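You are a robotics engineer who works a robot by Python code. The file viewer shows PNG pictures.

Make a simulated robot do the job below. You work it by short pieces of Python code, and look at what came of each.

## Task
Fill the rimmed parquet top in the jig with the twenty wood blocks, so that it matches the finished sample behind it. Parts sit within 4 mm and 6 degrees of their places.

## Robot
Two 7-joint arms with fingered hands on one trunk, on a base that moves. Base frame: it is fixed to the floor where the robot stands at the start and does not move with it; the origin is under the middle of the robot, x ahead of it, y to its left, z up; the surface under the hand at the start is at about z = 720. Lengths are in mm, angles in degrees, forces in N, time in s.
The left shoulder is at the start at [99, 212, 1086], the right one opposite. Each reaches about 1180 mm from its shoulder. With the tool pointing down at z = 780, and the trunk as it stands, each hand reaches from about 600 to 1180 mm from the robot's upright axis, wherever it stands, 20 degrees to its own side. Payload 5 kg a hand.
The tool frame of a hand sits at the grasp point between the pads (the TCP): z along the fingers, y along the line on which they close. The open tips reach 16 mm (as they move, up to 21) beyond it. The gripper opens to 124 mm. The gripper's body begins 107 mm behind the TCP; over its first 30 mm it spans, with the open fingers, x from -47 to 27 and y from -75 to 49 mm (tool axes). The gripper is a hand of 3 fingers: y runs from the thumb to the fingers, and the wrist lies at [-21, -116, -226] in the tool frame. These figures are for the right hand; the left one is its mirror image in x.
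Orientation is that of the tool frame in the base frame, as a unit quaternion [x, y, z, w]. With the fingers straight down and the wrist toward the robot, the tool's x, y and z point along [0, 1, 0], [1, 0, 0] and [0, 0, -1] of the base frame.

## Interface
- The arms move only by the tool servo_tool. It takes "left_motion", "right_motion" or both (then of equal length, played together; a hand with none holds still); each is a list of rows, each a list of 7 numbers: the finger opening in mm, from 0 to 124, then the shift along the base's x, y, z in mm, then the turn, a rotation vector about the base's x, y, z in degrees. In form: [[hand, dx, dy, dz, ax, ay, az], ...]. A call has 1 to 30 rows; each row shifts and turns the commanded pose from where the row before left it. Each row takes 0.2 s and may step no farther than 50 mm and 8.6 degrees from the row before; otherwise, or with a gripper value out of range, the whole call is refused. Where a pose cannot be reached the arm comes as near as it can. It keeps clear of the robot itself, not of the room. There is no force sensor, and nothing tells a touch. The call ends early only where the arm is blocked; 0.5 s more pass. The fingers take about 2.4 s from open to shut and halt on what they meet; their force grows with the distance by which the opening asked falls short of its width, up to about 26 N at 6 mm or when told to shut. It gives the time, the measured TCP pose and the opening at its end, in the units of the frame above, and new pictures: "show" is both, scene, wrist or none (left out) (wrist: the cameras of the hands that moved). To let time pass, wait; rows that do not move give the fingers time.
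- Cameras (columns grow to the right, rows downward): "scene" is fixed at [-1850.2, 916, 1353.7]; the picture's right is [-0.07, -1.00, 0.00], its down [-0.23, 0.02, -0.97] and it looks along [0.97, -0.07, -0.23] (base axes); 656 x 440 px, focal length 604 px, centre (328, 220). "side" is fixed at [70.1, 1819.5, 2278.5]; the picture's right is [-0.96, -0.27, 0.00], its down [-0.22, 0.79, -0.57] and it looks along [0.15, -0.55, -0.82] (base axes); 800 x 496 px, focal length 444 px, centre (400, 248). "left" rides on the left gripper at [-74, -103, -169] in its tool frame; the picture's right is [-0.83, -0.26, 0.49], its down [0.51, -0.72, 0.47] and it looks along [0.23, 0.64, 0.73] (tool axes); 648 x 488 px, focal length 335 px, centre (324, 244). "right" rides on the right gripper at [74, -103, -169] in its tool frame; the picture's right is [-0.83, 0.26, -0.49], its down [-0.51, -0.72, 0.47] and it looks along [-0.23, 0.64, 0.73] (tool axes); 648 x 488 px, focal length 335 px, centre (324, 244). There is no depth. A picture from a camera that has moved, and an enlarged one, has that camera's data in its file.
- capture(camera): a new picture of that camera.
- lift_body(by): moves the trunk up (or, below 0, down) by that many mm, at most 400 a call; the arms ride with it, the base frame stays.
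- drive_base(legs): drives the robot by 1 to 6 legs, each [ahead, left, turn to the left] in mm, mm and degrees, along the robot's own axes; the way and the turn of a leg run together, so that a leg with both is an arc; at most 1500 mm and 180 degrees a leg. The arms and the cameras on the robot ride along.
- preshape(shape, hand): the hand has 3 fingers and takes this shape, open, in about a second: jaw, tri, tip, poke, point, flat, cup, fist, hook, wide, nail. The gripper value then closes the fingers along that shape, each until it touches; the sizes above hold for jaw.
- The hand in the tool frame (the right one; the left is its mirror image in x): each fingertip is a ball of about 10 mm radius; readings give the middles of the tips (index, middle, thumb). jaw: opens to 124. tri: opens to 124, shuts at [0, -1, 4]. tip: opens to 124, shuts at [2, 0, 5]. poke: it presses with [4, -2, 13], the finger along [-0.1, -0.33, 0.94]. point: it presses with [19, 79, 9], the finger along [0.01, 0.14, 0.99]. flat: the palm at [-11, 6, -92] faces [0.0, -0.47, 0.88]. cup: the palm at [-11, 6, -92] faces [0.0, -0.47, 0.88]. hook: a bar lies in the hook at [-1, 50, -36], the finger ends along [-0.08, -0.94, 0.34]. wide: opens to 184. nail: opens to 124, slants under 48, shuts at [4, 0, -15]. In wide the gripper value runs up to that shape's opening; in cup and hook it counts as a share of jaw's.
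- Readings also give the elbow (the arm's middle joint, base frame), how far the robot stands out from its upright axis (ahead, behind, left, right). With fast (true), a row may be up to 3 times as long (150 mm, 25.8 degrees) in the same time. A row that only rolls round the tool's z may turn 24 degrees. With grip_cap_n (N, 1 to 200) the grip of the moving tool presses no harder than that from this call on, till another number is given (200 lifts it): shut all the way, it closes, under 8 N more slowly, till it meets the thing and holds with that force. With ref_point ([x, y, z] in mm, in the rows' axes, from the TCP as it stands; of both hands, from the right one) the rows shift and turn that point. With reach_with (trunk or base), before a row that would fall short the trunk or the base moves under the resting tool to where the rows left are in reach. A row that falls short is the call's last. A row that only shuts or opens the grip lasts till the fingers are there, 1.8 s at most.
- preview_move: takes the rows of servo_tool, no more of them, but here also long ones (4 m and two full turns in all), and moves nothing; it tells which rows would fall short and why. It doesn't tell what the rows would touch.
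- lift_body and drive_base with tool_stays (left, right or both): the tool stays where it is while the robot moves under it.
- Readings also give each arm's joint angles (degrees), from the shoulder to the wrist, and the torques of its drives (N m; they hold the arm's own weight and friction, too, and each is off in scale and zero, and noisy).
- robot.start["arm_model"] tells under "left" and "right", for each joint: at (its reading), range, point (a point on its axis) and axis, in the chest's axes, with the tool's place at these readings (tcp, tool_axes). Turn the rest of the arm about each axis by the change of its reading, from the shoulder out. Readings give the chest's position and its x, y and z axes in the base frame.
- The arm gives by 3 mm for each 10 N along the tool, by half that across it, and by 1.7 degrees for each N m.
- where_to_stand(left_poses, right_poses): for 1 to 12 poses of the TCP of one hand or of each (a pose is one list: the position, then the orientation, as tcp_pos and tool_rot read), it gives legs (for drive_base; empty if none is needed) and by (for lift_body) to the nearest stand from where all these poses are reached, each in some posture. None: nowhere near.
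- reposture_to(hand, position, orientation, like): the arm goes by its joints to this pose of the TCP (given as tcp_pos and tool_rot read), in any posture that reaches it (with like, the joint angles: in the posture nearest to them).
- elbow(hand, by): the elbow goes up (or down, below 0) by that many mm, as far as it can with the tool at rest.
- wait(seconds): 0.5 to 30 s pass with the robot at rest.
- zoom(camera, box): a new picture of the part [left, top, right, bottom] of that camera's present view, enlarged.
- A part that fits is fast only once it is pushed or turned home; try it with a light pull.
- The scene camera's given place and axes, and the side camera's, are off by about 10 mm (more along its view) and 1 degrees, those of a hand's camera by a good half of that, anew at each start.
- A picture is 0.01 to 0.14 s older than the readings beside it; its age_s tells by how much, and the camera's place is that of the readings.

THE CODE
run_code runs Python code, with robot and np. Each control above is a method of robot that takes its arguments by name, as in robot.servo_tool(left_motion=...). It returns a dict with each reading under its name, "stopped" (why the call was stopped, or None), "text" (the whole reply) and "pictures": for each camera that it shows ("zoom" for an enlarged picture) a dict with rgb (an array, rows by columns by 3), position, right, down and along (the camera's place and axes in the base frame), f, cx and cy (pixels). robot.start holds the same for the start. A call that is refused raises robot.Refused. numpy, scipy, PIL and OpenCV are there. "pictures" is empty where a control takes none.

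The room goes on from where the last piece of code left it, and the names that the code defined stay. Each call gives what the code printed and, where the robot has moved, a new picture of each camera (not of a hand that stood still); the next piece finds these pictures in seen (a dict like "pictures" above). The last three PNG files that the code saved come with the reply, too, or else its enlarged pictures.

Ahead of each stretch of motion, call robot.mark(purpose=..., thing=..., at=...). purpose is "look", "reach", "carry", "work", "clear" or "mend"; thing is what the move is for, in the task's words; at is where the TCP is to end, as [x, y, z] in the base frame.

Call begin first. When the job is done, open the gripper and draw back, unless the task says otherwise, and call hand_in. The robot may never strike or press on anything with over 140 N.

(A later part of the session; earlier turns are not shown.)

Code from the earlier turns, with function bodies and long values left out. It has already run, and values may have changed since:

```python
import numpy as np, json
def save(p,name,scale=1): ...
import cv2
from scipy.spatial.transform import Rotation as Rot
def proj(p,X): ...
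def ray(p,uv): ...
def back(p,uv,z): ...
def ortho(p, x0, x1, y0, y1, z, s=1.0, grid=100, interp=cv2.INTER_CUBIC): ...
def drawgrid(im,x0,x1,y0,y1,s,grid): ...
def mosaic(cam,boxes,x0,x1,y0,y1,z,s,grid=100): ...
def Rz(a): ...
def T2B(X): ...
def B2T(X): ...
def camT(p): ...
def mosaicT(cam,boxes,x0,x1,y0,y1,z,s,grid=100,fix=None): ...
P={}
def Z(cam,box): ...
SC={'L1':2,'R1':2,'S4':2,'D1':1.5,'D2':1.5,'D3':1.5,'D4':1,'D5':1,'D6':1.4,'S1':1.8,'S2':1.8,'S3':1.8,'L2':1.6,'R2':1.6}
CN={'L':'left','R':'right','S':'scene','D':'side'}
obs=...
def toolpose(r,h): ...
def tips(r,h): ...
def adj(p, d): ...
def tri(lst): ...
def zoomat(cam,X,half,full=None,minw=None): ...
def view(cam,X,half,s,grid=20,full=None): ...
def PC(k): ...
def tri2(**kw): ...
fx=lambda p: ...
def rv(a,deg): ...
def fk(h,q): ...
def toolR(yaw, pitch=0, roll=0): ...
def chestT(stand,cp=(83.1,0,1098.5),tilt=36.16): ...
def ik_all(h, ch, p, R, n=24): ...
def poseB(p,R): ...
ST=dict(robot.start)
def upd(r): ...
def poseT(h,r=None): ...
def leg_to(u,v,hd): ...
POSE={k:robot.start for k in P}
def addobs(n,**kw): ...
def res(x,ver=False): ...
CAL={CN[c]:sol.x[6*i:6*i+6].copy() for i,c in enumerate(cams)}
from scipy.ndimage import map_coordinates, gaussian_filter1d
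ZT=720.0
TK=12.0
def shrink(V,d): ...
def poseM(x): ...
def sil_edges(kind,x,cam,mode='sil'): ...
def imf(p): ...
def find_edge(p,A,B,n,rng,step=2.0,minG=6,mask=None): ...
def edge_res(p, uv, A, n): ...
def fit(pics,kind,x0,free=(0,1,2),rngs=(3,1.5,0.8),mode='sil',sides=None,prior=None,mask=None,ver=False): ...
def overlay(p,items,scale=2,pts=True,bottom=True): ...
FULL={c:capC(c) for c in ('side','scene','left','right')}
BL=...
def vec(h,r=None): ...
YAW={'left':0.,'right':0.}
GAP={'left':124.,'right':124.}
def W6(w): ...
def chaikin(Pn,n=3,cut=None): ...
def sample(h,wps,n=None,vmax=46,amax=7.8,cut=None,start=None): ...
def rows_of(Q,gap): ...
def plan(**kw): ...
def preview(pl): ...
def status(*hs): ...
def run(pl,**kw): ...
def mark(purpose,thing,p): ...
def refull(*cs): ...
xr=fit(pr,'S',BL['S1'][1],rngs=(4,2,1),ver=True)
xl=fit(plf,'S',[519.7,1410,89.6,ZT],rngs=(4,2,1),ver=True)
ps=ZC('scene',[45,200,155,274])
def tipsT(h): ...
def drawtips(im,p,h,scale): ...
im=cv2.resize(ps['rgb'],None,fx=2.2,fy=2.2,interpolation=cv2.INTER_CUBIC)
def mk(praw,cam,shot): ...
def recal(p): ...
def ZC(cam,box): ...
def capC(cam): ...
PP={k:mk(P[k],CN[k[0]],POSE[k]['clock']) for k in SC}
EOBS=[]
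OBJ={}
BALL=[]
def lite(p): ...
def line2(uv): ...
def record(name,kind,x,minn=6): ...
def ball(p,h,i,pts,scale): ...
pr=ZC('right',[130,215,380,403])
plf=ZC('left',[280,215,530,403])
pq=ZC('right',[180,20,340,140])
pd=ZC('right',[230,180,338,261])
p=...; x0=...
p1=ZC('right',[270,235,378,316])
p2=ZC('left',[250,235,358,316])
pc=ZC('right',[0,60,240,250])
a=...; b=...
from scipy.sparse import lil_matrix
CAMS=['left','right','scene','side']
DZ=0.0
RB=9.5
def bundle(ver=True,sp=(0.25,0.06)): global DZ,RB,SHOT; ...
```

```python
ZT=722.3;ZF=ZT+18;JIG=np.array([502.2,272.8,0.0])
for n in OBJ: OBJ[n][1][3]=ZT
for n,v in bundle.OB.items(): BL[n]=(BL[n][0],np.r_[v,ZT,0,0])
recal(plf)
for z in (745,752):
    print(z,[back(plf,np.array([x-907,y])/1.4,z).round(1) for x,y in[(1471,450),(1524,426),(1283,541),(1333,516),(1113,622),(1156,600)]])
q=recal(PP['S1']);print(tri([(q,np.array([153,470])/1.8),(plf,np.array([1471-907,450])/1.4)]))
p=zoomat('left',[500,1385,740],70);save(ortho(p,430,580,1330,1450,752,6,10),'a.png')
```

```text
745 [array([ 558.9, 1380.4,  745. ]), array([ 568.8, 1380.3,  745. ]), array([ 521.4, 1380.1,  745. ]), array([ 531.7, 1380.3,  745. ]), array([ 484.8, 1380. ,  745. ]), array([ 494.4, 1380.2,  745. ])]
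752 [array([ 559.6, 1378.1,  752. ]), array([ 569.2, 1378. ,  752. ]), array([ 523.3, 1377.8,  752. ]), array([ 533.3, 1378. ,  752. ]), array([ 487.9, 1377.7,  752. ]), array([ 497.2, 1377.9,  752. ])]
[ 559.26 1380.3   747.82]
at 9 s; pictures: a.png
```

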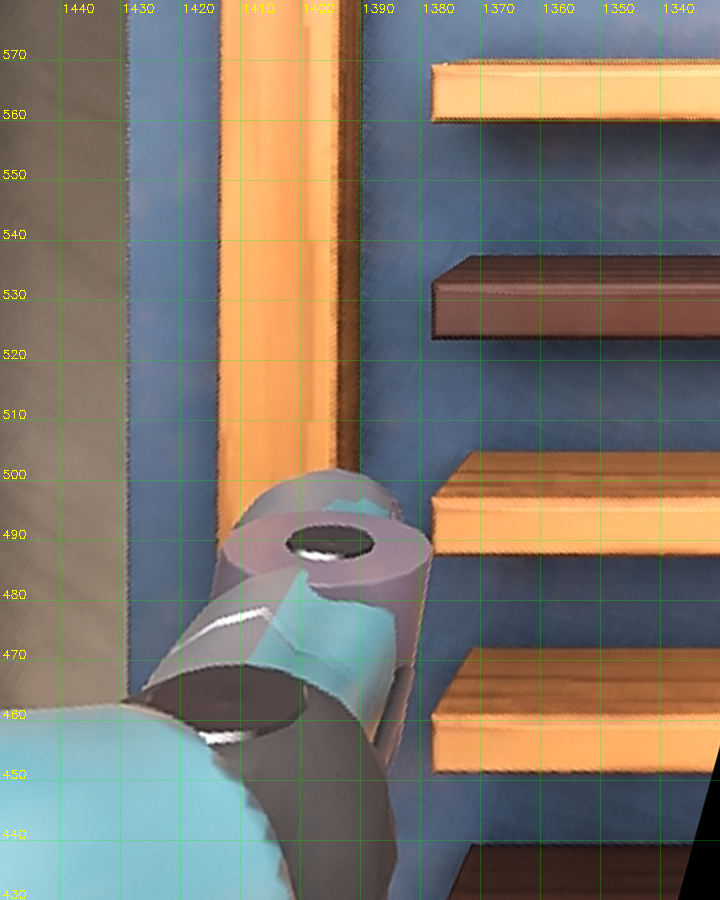

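```python
gR=[397.7,730.6,739.3,6.7];gL=[508.5,1411.8,739.1,89.6]
mark('reach','border strips',gR)
r=run(plan(right=([gR[:2]+[765,6.7],gR],32,dict(vmax=16)),left=([gL[:2]+[770,89.6],gL],29,dict(vmax=16))))
ps=ZC('scene',[55,235,165,309]);im=cv2.resize(ps['rgb'],None,fx=2.2,fy=2.2,interpolation=cv2.INTER_CUBIC);save(drawtips(im,ps,'left',2.2)[100:800,:1100],'b.png')
p1=ZC('right',[230,235,390,355]);p2=ZC('left',[260,235,420,355])
save(np.hstack([drawtips(overlay(p,[('S',BL[n][1],(255,255,0))],1.4),p,h,1.4) for p,h,n in((p1,'right','S1'),(p2,'left','S4'))]),'c.png')
```

```text
right [399.07 730.97 748.1    6.73  -0.82   0.43] gap 32.6 q [109.3, 13.2, -91.0, 122.2, 37.4, -97.9, 93.7] elbow [369. 260. 946.] tips [[10.1, 25.0, 5.0], [-15.3, 25.0, 4.4], [-0.1, -26.5, 2.5]]
left [ 509.83 1413.17  737.     89.68   -0.11    0.02] gap 28.2 q [-10.2, 102.9, 18.9, 79.6, 64.9, -68.2, 103.6] elbow [  89. 1242. 1145.] tips [[-7.6, 24.2, 4.7], [14.8, 24.0, 4.9], [0.8, -24.8, 4.2]]
at 11 s; pictures: scene, right, left, side, b.png, c.png
```

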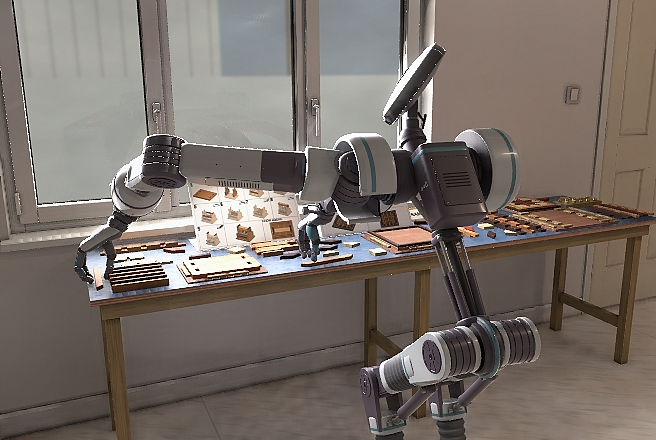

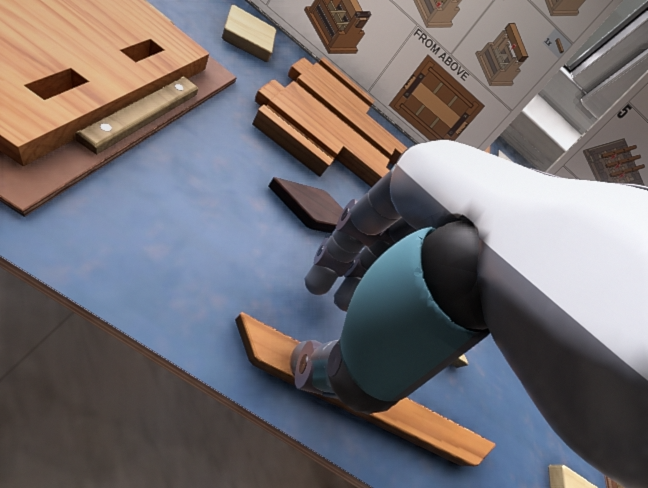

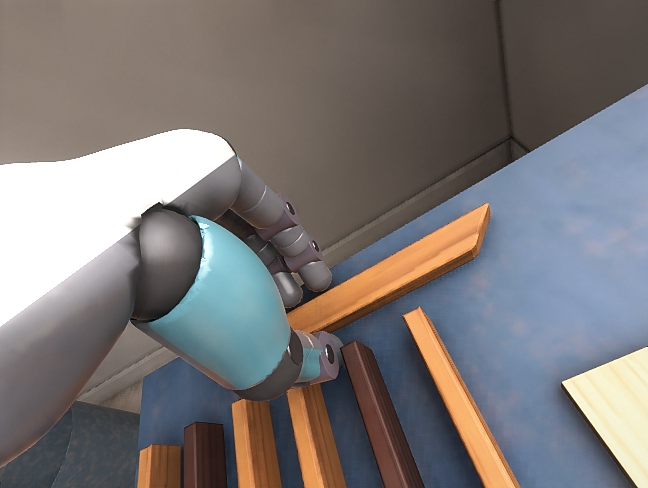

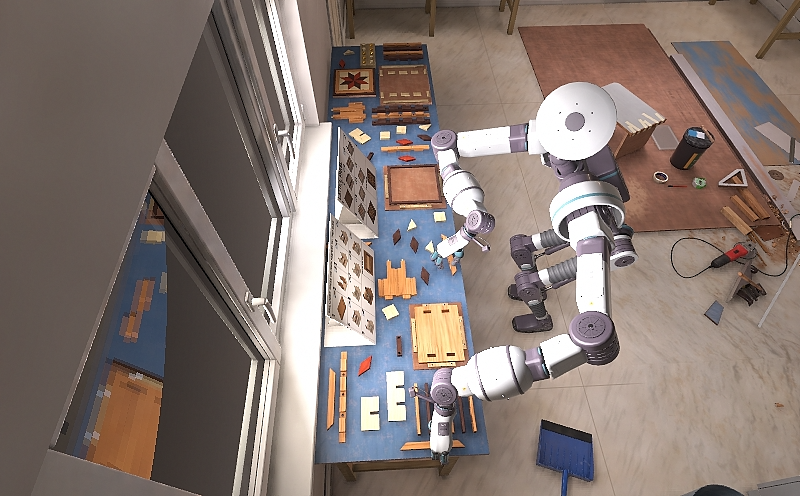

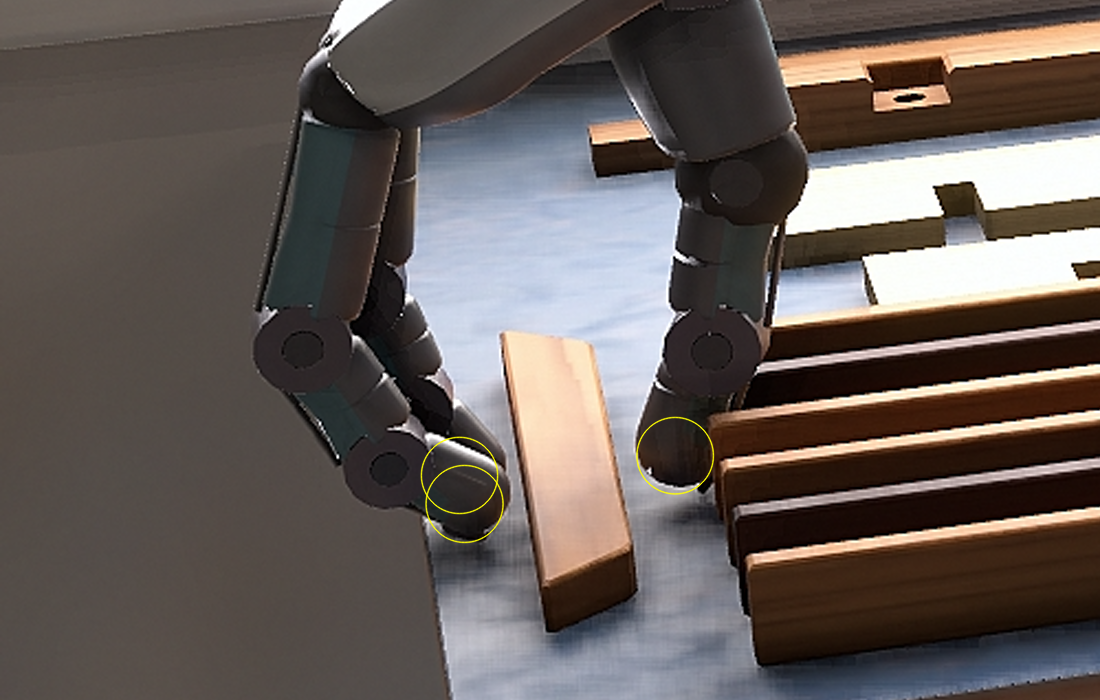

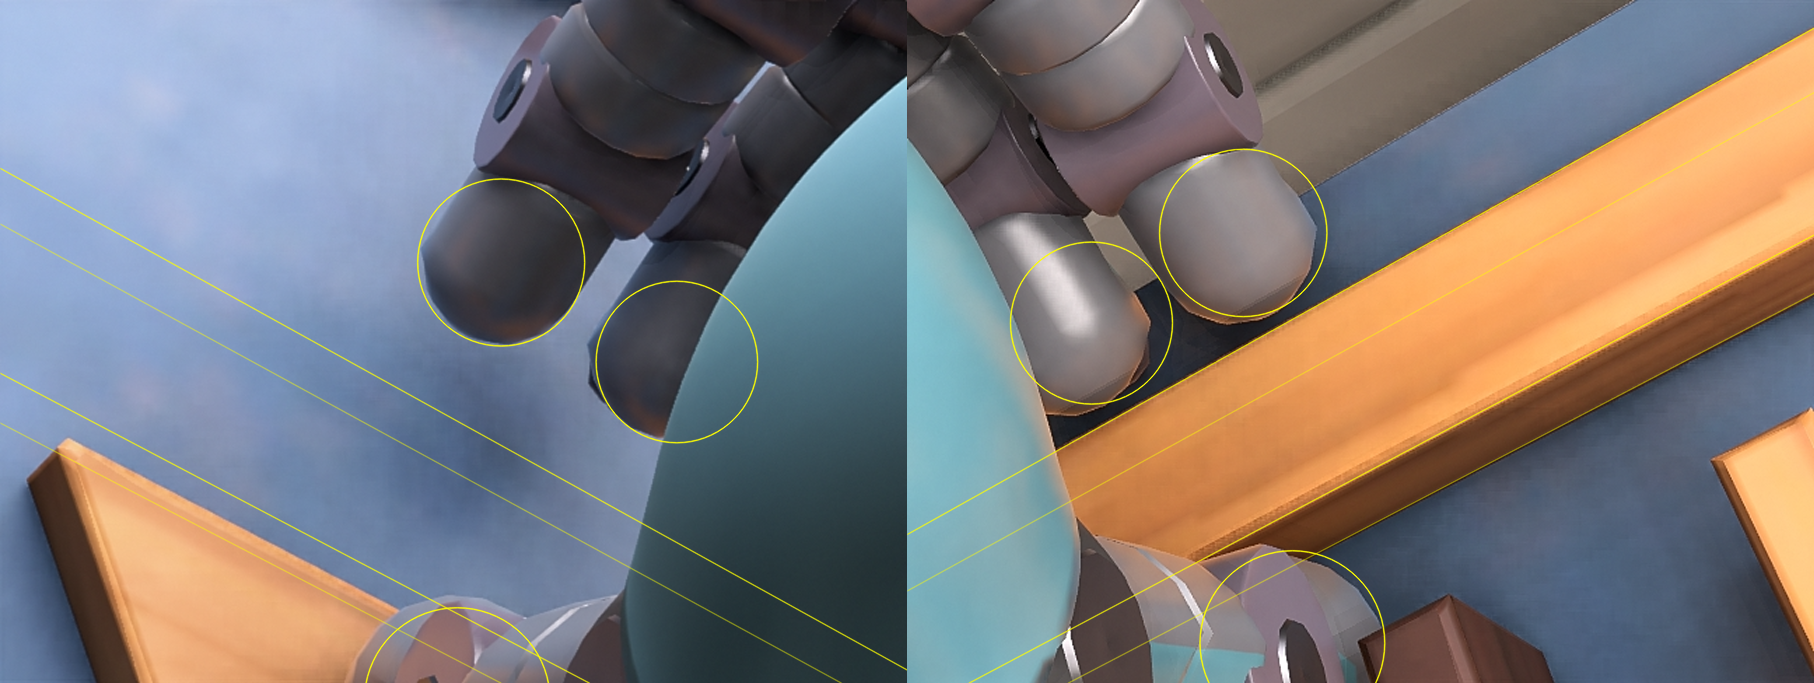

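```python
print(r['text'])
refull('right','side')
p=ZC('right',[215,290,515,480])
print([back(p,(np.array(a)-[0,0]),ZT+12).round(1) for a in [[(240-215)*p['f']/335.4,(313-290)*p['f']/335.4]]],p['cx'],p['cy'])
pf=FULL['right'];print([back(pf,np.array(a),ZT+12).round(1) for a in [(241,313),(495,443),(253,358),(481,459)]])
a=ortho(pf,300,520,560,880,ZT+12,3,20);b=ortho(zoomat('side',[400,700,734],150),300,520,560,880,ZT+12,3,20)
save(np.hstack([a,b]),'a.png')
save(ZC('scene',[265,205,375,279]),'b.png',2)
```

```text
clock: 11.0
left_tcp_pos: [25.9, 1502.1, 737.0]
left_tool_rot: [-0.161, 0.987, -0.001, 0.0]
left_finger_gap: 28.2
left_shape: jaw
left_fingertips: [[-7.6, 24.2, 4.7], [14.8, 24.0, 4.9], [0.8, -24.8, 4.2]]
left_joint angles: [-10.2, 102.9, 18.9, 79.6, 64.9, -68.2, 103.6]
left_joint torques: [23.39, 29.83, 16.67, -4.24, -0.98, -0.11, 0.12]
left_elbow: [-317.3, 1203.6, 1145.1]
right_tcp_pos: [141.5, 820.7, 748.1]
right_tool_rot: [0.533, 0.846, -0.004, -0.007]
right_finger_gap: 32.6
right_shape: jaw
right_fingertips: [[10.1, 25.0, 5.0], [-15.3, 25.0, 4.4], [-0.1, -26.5, 2.5]]
right_joint angles: [109.3, 13.2, -91.0, 122.2, 37.4, -97.9, 93.7]
right_joint torques: [32.16, -3.54, 8.58, -0.53, 0.35, 0.78, 0.74]
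right_elbow: [264.9, 365.3, 946.4]
left joints allow a turn about the tool's z of: [150.0, -90.0]
right joints allow a turn about the tool's z of: [70.0, -260.0]
trunk travel left (down, up): [-275.0, 288.0]
robot x, y, heading: [-342.3, 497.4, 14.9]
stands out: [715.0, 298.0, 946.0, 360.0]
chest position: [-264.2, 518.9, 1099.8]
chest axes: [[0.7811, 0.2089, -0.5885], [-0.258, 0.9661, 0.0005], [0.5686, 0.1515, 0.8085]]
[array([391.8, 784.7, 734.3])] 235.4 -39.0
[array([377.2, 774.7, 734.3]), array([403.3, 566.6, 734.3]), array([359.1, 755. , 734.3]), array([386.5, 579.4, 734.3])]
at 11 s; pictures: a.png, b.png
```

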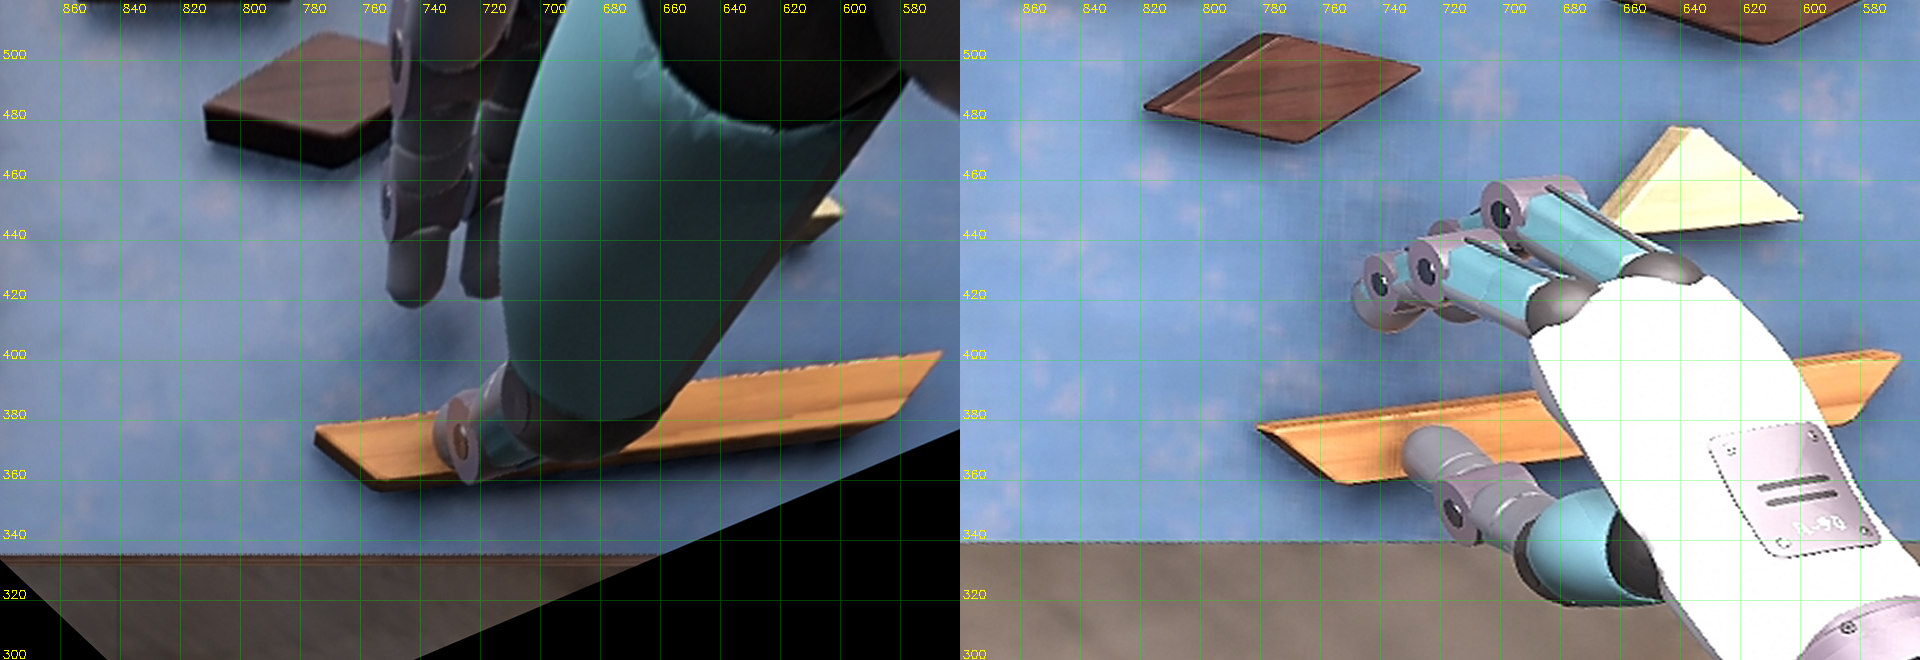

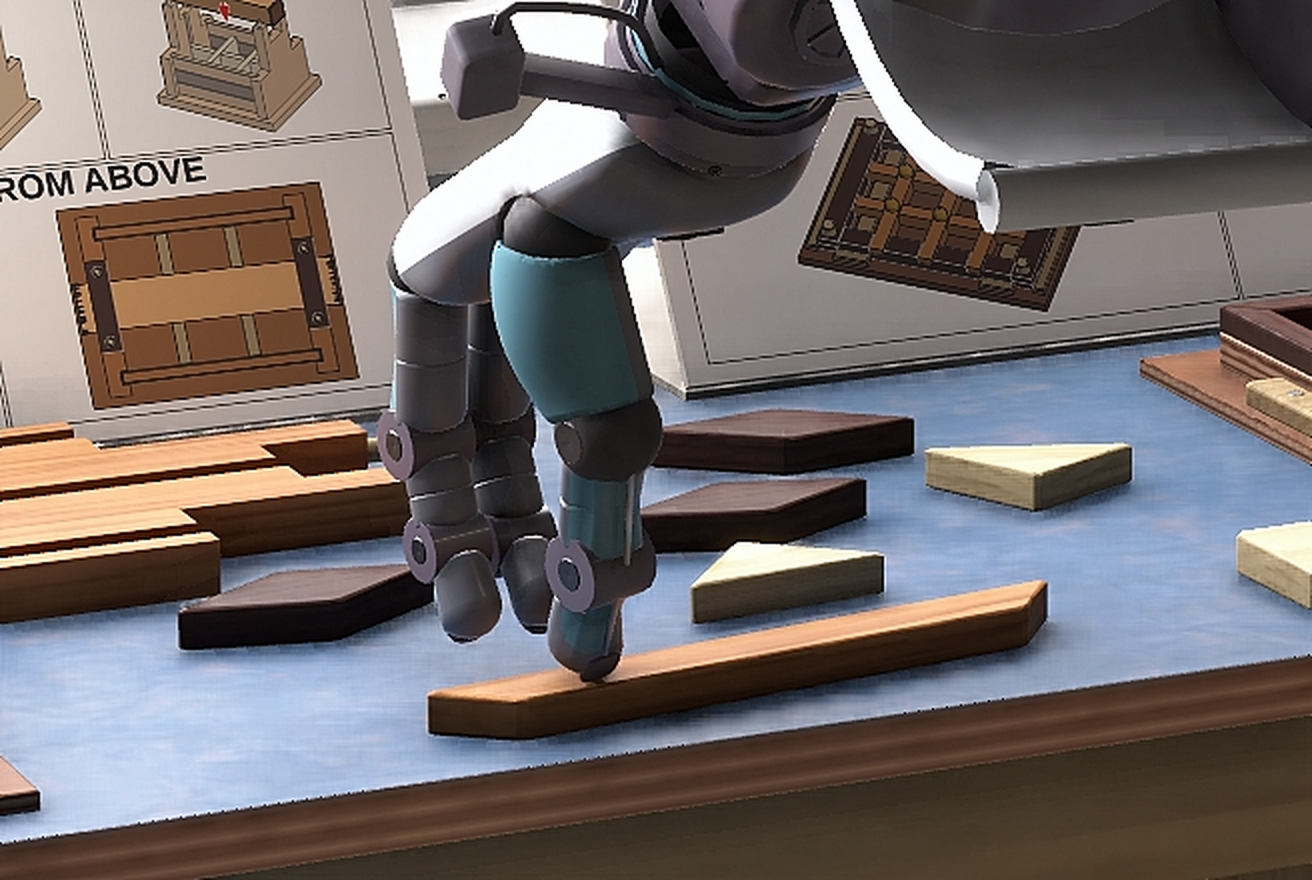

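```python
pa=ZC('right',[215,290,365,403]);pb=ZC('right',[375,380,525,488])
x=fit([pa,pb],'S',[379.5,669.5,7.2,ZT],rngs=(3,1.5,.8),ver=True);BL['S1']=('S',x)
CMD={'right':np.array([399.07,731.9,740.5,6.99,-0.22,0.13]),'left':np.array([510.9,1412.9,737.8,89.34,0.09,-0.13])}
LOG=[]
def plan(**kw):
    opt={h:dict(v[2]) if len(v)>2 else {} for h,v in kw.items()}
    for h in kw: opt[h].setdefault('start',CMD[h])
    n=max(len(sample(h,v[0],**opt[h]))-1 for h,v in kw.items());out={}
    for h,v in kw.items():
        o=dict(opt[h]);o['n']=n;Q=sample(h,v[0],**o);out[h]=(Q,rows_of(Q,GAP[h] if v[1] is None else v[1]))
    return out
def status(*hs):
    for h in hs or ('left','right'): print(h,vec(h).round(2),'err',(vec(h)-CMD[h]).round(2),'gap',ST[h+'_finger_gap'],'\n    q',ST[h+'_joint angles'],'elbow',B2T(ST[h+'_elbow']).round(),'tips',ST[h+'_fingertips'])
def run(pl,**kw):
    n=len(list(pl.values())[0][1])
    for i in range(0,n,30):
        r=upd(robot.servo_tool(**{h+'_motion':v[1][i:i+30] for h,v in pl.items()},**kw))
        if r['stopped']: break
    for h,v in pl.items():
        YAW[h]=v[0][-1][3];GAP[h]=v[1][-1][0];CMD[h]=v[0][-1].copy();LOG.append((h,ST['clock'],CMD[h].copy(),vec(h),v[0][-1]-v[0][0]))
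    extra=[l for l in r['text'].split('\n') if not any(l.startswith(k) for k in list(ST)+['clock','left joints allow','right joints allow'])]
    if extra: print(extra)
    status(*pl);return r
mark('mend','border strip',[x[0]+.5,x[1],762])
r=run(plan(right=([[399,731,772,7],[x[0]+.5,x[1],772,x[2]],[x[0]+.5,x[1],760,x[2]]],None,dict(vmax=25)),left=([[509.5,1411.8,741.3,89.4,0,0]],None)))
pa=ZC('right',[130,230,380,418]);y=fit(pa,'S',x,rngs=(3,1.5,.8),ver=True);save(overlay(pa,[('S',y,(255,255,0))],1.5),'a.png')
```

```text
S [380.04 669.12   6.83 722.3    0.     0.  ] [(0, 13, 33, 0.3), (1, 11, 11, 0.07), (2, 21, 24, 0.05), (0, 23, 43, 0.3), (2, 36, 36, 0.05), (3, 6, 11, 0.28)]
right [378.29 668.85 761.7    6.88   0.1    0.06] err [-2.25 -0.27  1.7   0.05  0.1   0.06] gap 30.6 
    q [110.3, 20.7, -90.9, 131.0, 37.4, -99.3, 94.3] elbow [352. 202. 955.] tips [[10.1, 25.0, 5.0], [-15.3, 25.0, 4.4], [0.6, -26.6, 4.1]]
left [ 509.66 1412.07  741.5    89.68   -0.21    0.15] err [ 0.16  0.27  0.2   0.28 -0.21  0.15] gap 28.2 
    q [-8.4, 102.0, 18.7, 80.3, 64.1, -69.4, 103.1] elbow [  83. 1246. 1141.] tips [[-7.6, 24.2, 4.7], [14.8, 24.0, 4.9], [0.8, -24.8, 4.2]]
S [380.85 667.16   6.89 722.3    0.     0.  ] [(0, 63, 64, 0.03), (1, 9, 11, 0.01), (2, 8, 52, 0.35)]
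at 13 s; pictures: scene, right, left, side, a.png
```

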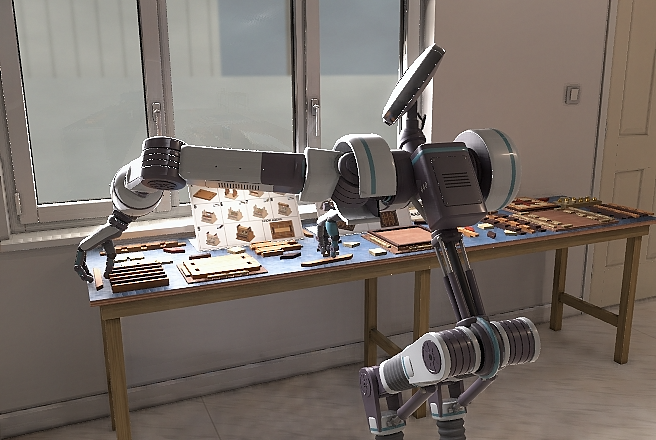

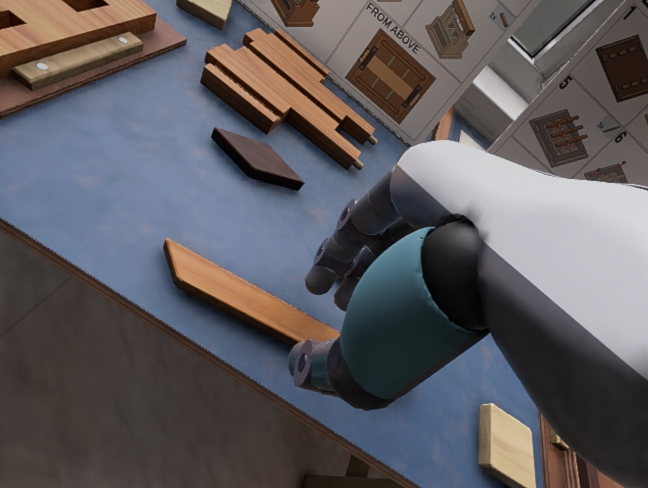

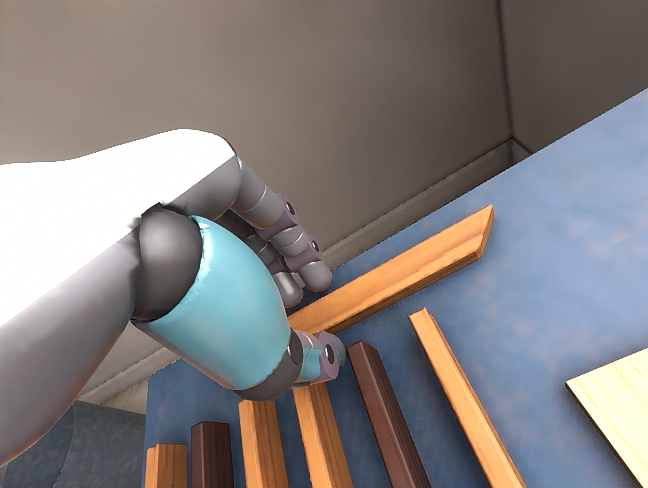

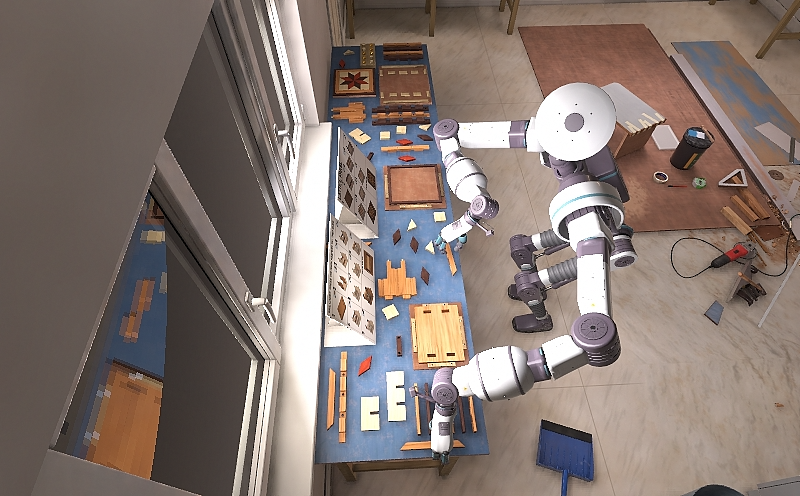

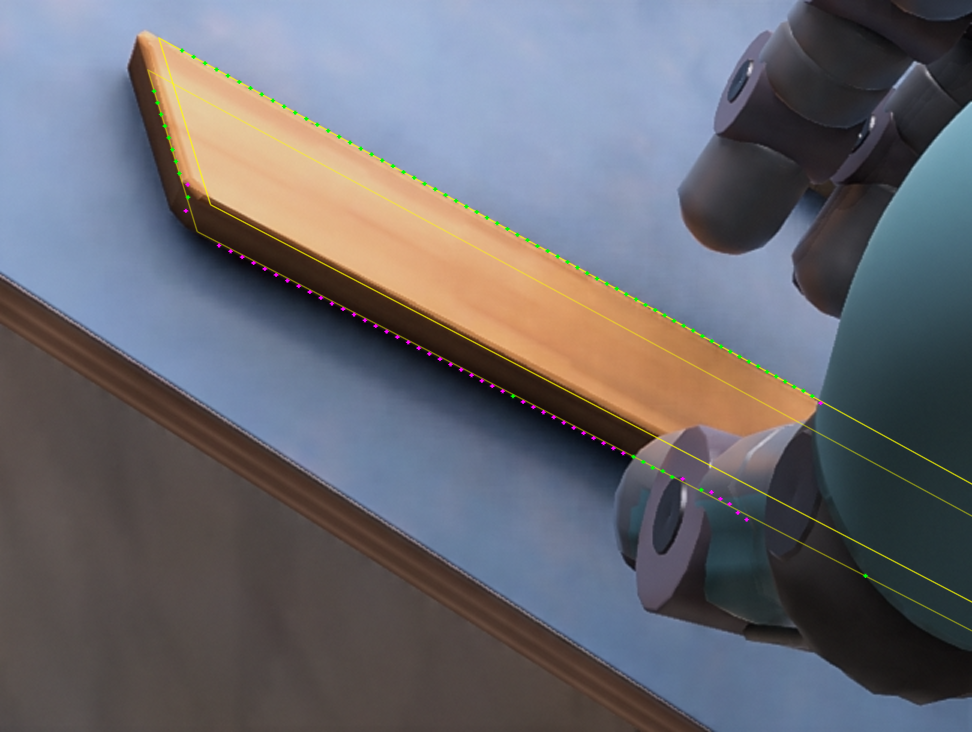

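```python
def coarse(pics,kind,x,rng=5,arng=3,mask=None,sides=None):
    t,R=poseM(x);ts=np.arange(-rng*1.5-6,rng*1.5+6.01,0.2);Gs=[];N=[];Cs=[]
    for p in pics:
        E=sil_edges(kind,x,p);E2=[e for e,e0 in zip(sil_edges(kind,x,p,'top'),E) if e0[0][2]==0]
        for a,b,n,i in E+E2:
            if sides is not None and i not in sides: continue
            A,B,nn=t+R@a,t+R@b,R@n;k=max(3,int(np.linalg.norm(B-A)/2));C=A+np.linspace(0,1,k)[:,None]*(B-A)
            if mask is not None: C=C[[not mask(p,c) for c in C]]
            if len(C)==0: continue
            uv=proj(p,C[:,None]+ts[None,:,None]*nn)-.5;I=imf(p)
            pr=np.stack([map_coordinates(I[...,c],[uv[...,1],uv[...,0]],order=1,mode='nearest') for c in range(3)],-1)
            G=np.linalg.norm(gaussian_filter1d(pr,1.3,axis=1,order=1),axis=-1)*5
            w=3.0 if np.linalg.norm(B-A)<25 else 1
            Gs.append(np.sqrt(np.minimum(G,80))*w);N.append(np.tile(nn[:2],(len(C),1)));Cs.append(C[:,:2]-x[:2])
    G=np.vstack(Gs);N=np.vstack(N);C=np.vstack(Cs);L=C[:,0]*N[:,1]-C[:,1]*N[:,0]
    g=np.arange(-rng,rng+.01,.3);D=np.stack(np.meshgrid(g,g),-1).reshape(-1,2);best=(-1,)
    for a in np.arange(-arng,arng+.001,0.15 if kind=='S' else 0.5):
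        T=D@N.T+np.radians(a)*L;I=np.clip(np.round((T-ts[0])/.2).astype(int),0,len(ts)-1)
        s=G[np.arange(len(G))[None],I].sum(1);j=s.argmax()
        if s[j]>best[0]: best=(s[j],D[j],a)
    y=np.array(x,float);y[:2]+=best[1];y[2]+=best[2];return y
def locate(pics,kind,x,rng=5,arng=3,**kw):
    if isinstance(pics,dict): pics=[pics]
    x=np.array(list(x)+[0]*(6-len(x)),float)
    y=coarse(pics,kind,x,rng,arng,kw.get('mask'),kw.get('sides'))
    return fit(pics,kind,y,rngs=(0.9,0.6),**kw)
y=locate(pa,'S',x,ver=True);BL['S1']=('S',y)
err=vec('right')-CMD['right']
g=np.array([y[0]+.7,y[1],741.0,y[2],0,0])
mark('reach','border strip',g)
r=run(plan(right=([g-err],None,dict(vmax=12))))
pa=ZC('right',[130,200,380,388]);y2=locate(pa,'S',y,ver=True);save(drawtips(overlay(pa,[('S',y2,(255,255,0))],1.5),pa,'right',1.5),'a.png')
```

```text
S [380.35 671.45   6.9  722.3    0.     0.  ] [(0, 65, 66, 0.02), (1, 11, 11, -0.0), (2, 8, 54, 0.35)]
right [383.77 669.73 740.     6.88   0.     0.  ] err [ 0.46 -1.99  0.7   0.04  0.1   0.06] gap 30.6 
    q [109.2, 20.7, -92.8, 129.6, 35.1, -97.6, 94.4] elbow [350. 202. 950.] tips [[10.1, 25.0, 5.0], [-15.3, 25.0, 4.4], [0.6, -26.6, 4.1]]
S [381.44 670.1    6.87 722.3    0.     0.  ] [(0, 60, 60, 0.03), (1, 11, 11, 0.0), (2, 6, 49, 0.41)]
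at 15 s; pictures: scene, right, side, a.png
```

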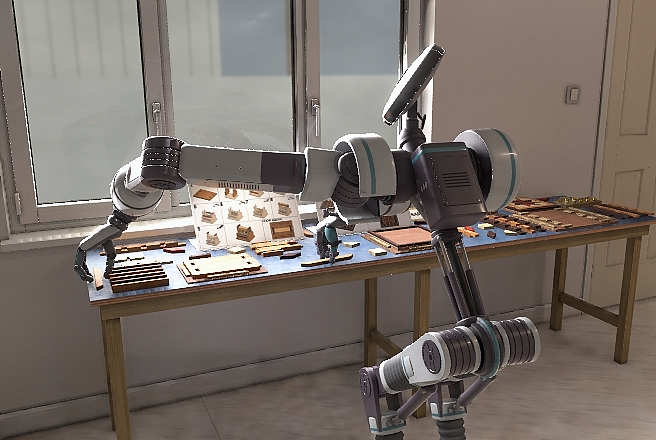

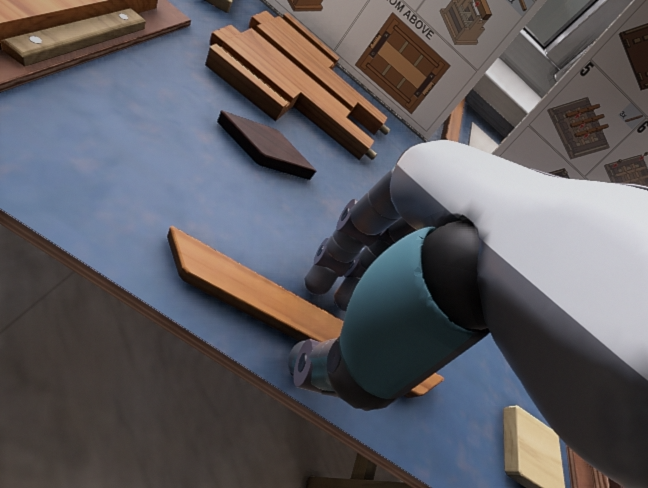

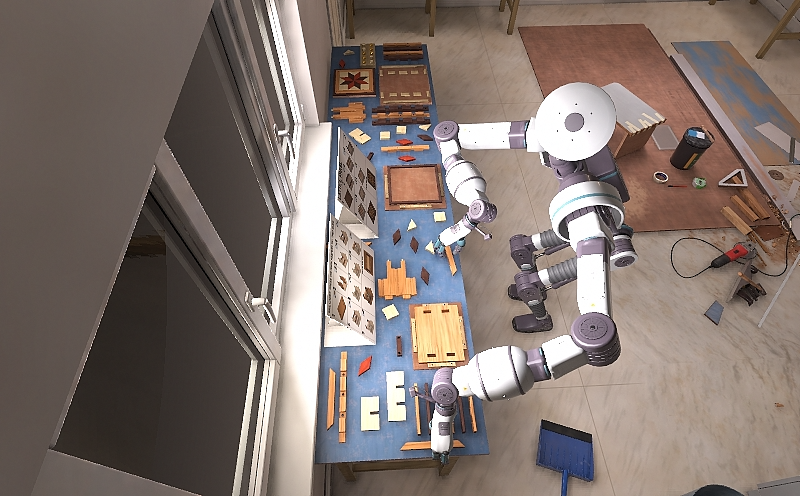

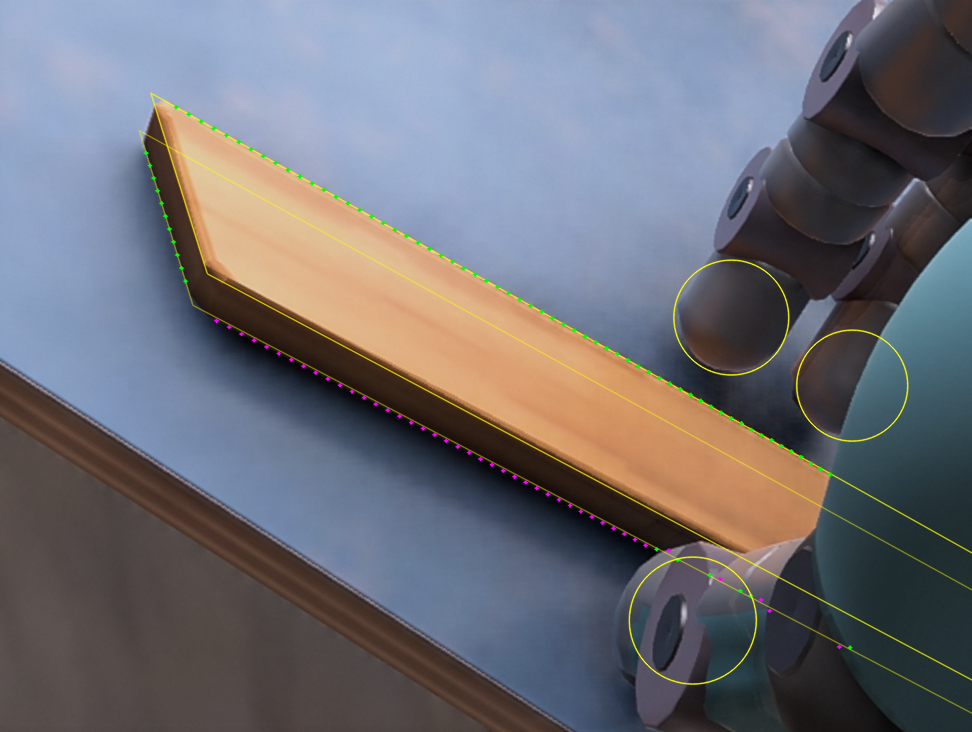

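```python
def grip(cap=None,**g):
    kw={h+'_motion':[[float(v),0,0,0,0,0,0]] for h,v in g.items()}
    if cap: kw['grip_cap_n']=cap
    r=upd(robot.servo_tool(**kw));GAP.update(g);status(*g);return r
mark('reach','border strips',CMD['right'])
r=grip(cap=8,left=0,right=0)
pa=ZC('right',[130,200,380,388]);y2=locate(pa,'S',y2,ver=True);a=drawtips(overlay(pa,[('S',y2,(255,255,0))],1.4),pa,'right',1.4)
pb=ZC('left',[270,185,520,373]);y3=locate(pb,'S',BL['S4'][1],ver=True);b=drawtips(overlay(pb,[('S',y3,(255,255,0))],1.4),pb,'left',1.4)
save(np.hstack([a,b]),'a.png')
ps=ZC('scene',[55,235,165,309]);im=cv2.resize(ps['rgb'],None,fx=2.2,fy=2.2,interpolation=cv2.INTER_CUBIC);save(im[200:750,200:900],'b.png')
```

```text
left [ 509.28 1412.19  741.7    89.68   -0.09    0.13] err [-0.22  0.39  0.4   0.28 -0.09  0.13] gap 15.7 
    q [-8.5, 102.1, 18.7, 80.3, 64.1, -69.3, 103.1] elbow [  84. 1245. 1140.] tips [[-7.8, 15.4, 5.1], [14.7, 16.9, 3.5], [0.1, -17.8, 3.4]]
right [383.77 669.73 740.4    6.88   0.1    0.06] err [ 0.46 -1.99  1.1   0.04  0.19  0.12] gap 15.9 
    q [109.2, 20.7, -92.8, 129.6, 35.1, -97.6, 94.4] elbow [350. 202. 950.] tips [[8.2, 15.1, 5.1], [-14.3, 15.5, 3.8], [0.1, -21.5, 3.5]]
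S [380.37 669.86   6.29 722.3    0.     0.  ] [(0, 55, 60, 0.09), (1, 11, 11, -0.01), (2, 32, 50, 0.22)]
S [ 524.5  1409.12   90.16  722.3     0.      0.  ] [(0, 63, 69, 0.12), (2, 50, 52, 0.17), (3, 11, 11, -0.01)]
at 16 s; pictures: scene, right, left, side, a.png, b.png
```

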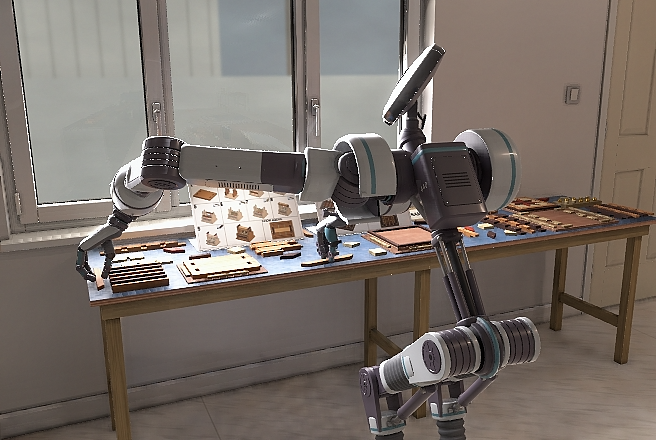

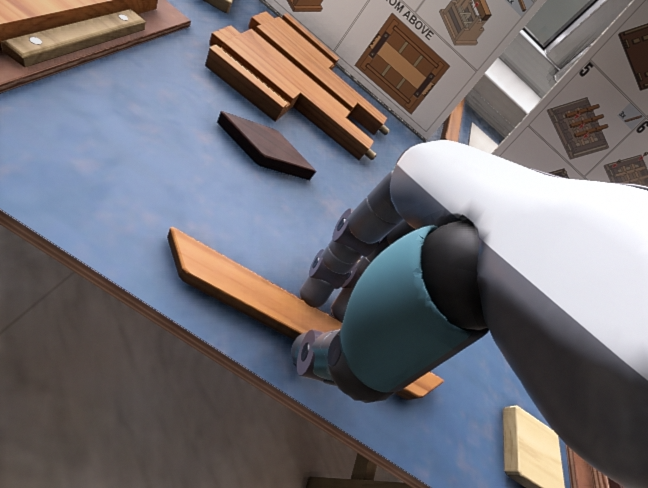

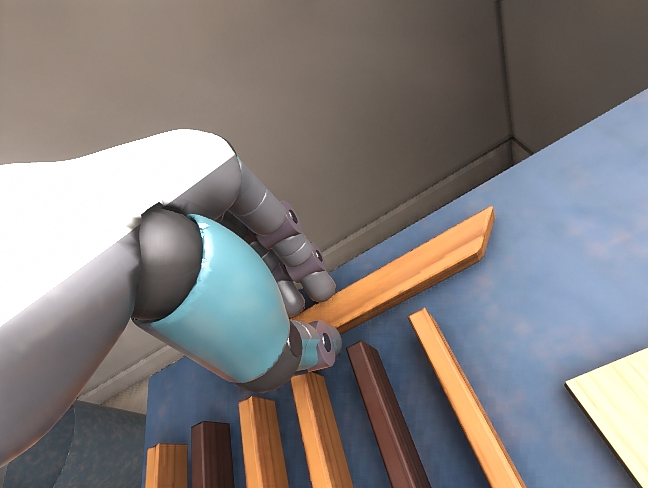

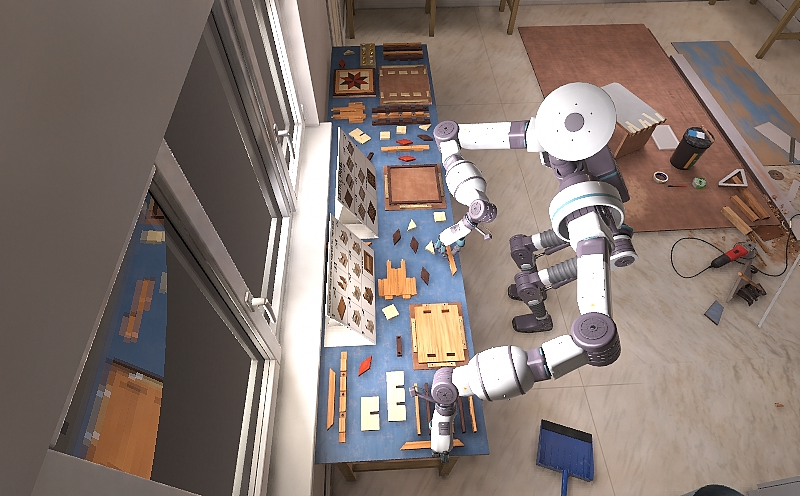

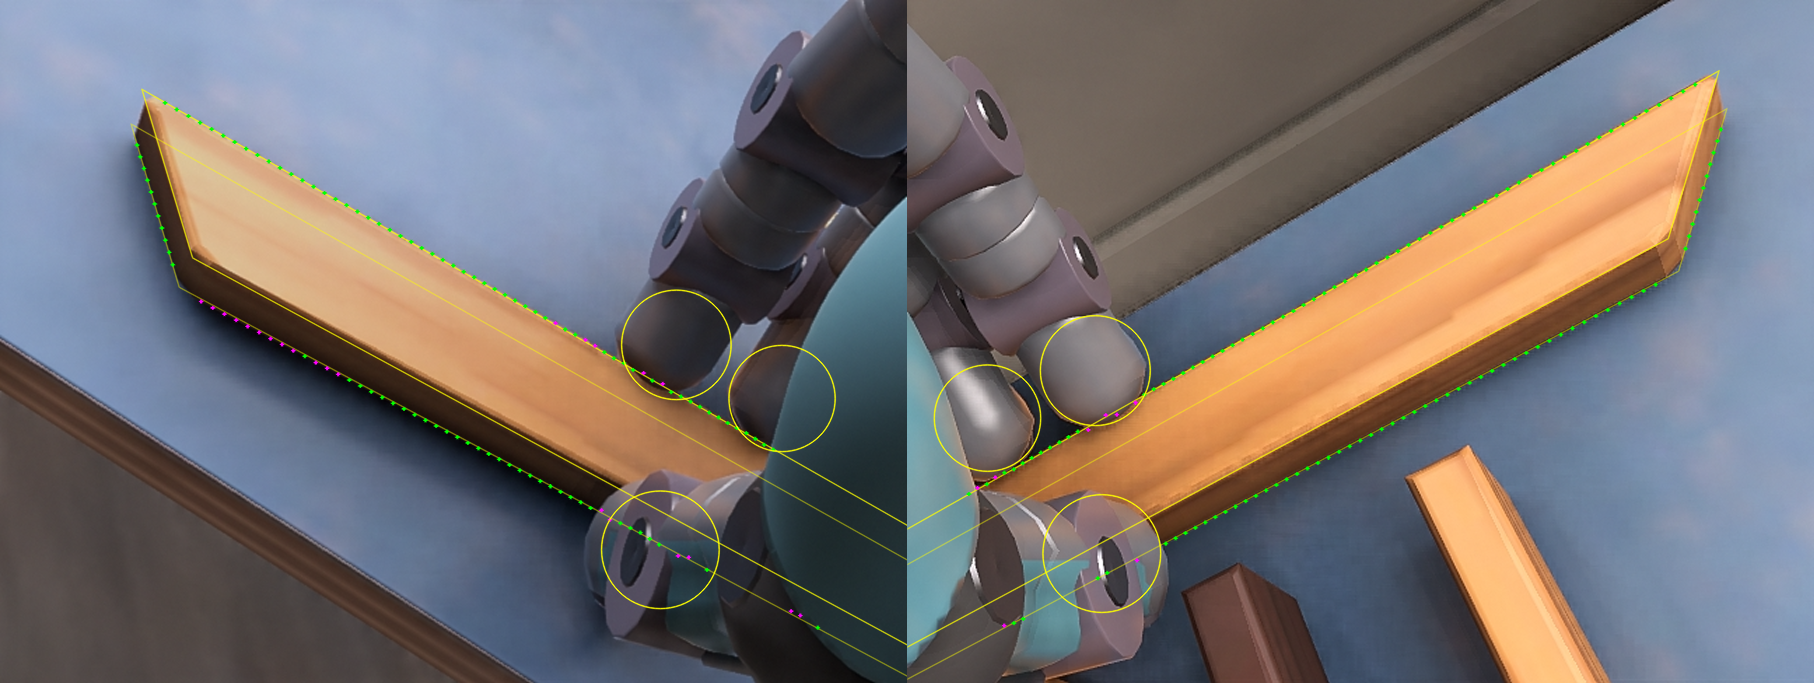

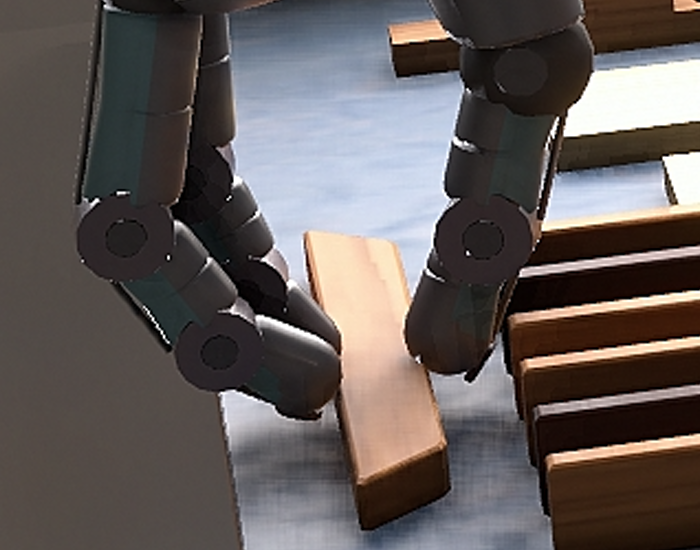

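```python
def to_tool(h,x):
    p,R=poseT(h);t,Rp=poseM(x);return R.T@(t-p),R.T@Rp
def from_tool(h,th,pose=None):
    p,R=poseT(h) if pose is None else (pose[:3],toolR(*pose[3:]));t=p+R@th[0];Rp=R@th[1]
    yaw=np.degrees(np.arctan2(Rp[1,0]-Rp[0,1],Rp[0,0]+Rp[1,1]));w=np.degrees(Rot.from_matrix(Rz(np.radians(yaw)).T@Rp).as_rotvec())
    top=t+Rp@[0,0,TK];return np.array([top[0],top[1],yaw,top[2]-TK,w[0],w[1]])
INH={'right':to_tool('right',y2),'left':to_tool('left',y3)}
mark('carry','border strips',CMD['right']+[0,0,30,0,0,0])
r=run(plan(right=([CMD['right']+[0,0,32,0,0,0]],None,dict(vmax=12)),left=([CMD['left']+[0,0,40,0,0,0]],None,dict(vmax=14))))
ims=[]
for h,box in(('right',[130,200,380,388]),('left',[270,185,520,373])):
    p=ZC(h,box);x0=from_tool(h,INH[h]);y=locate(p,'S',x0,ver=True);print('  pred',x0);ims.append(overlay(p,[('S',x0,(255,255,0))],1.4))
save(np.hstack(ims),'a.png')
ps=ZC('scene',[55,225,165,299]);im=cv2.resize(ps['rgb'],None,fx=2.2,fy=2.2,interpolation=cv2.INTER_CUBIC);save(im[150:750,200:900],'b.png')
```

```text
right [383.68 671.66 769.4    6.88   0.1    0.06] err [ 0.38 -0.06 -1.9   0.04  0.19  0.12] gap 0.0 
    q [111.2, 20.3, -90.2, 130.6, 38.7, -99.4, 94.1] elbow [356. 201. 966.] tips [[8.0, 6.1, 4.7], [-14.4, 7.1, 4.6], [-0.3, -11.1, 4.0]]
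left [ 510.63 1410.26  782.3    89.68   -0.09    0.13] err [ 1.13 -1.54  1.    0.28 -0.09  0.13] gap 0.1 
    q [-2.5, 100.4, 18.8, 81.4, 63.0, -74.3, 99.9] elbow [  69. 1248. 1138.] tips [[-8.3, 7.1, 6.2], [14.4, 5.7, 5.1], [0.0, -9.7, 4.4]]
S [376.55 672.57   8.7  751.3   -0.     0.  ] [(0, 7, 10, -0.12), (1, 7, 7, -0.01), (2, 33, 52, -0.0)]
  pred [380.29 671.79   6.29 751.3   -0.     0.  ]
S [ 527.07 1401.96   90.2   762.9     0.      0.  ] [(0, 57, 61, -0.02), (2, 7, 34, -0.38), (3, 7, 7, 0.02)]
  pred [ 525.84 1407.18   90.16  762.9     0.      0.  ]
at 17 s; pictures: scene, right, left, side, a.png, b.png
```

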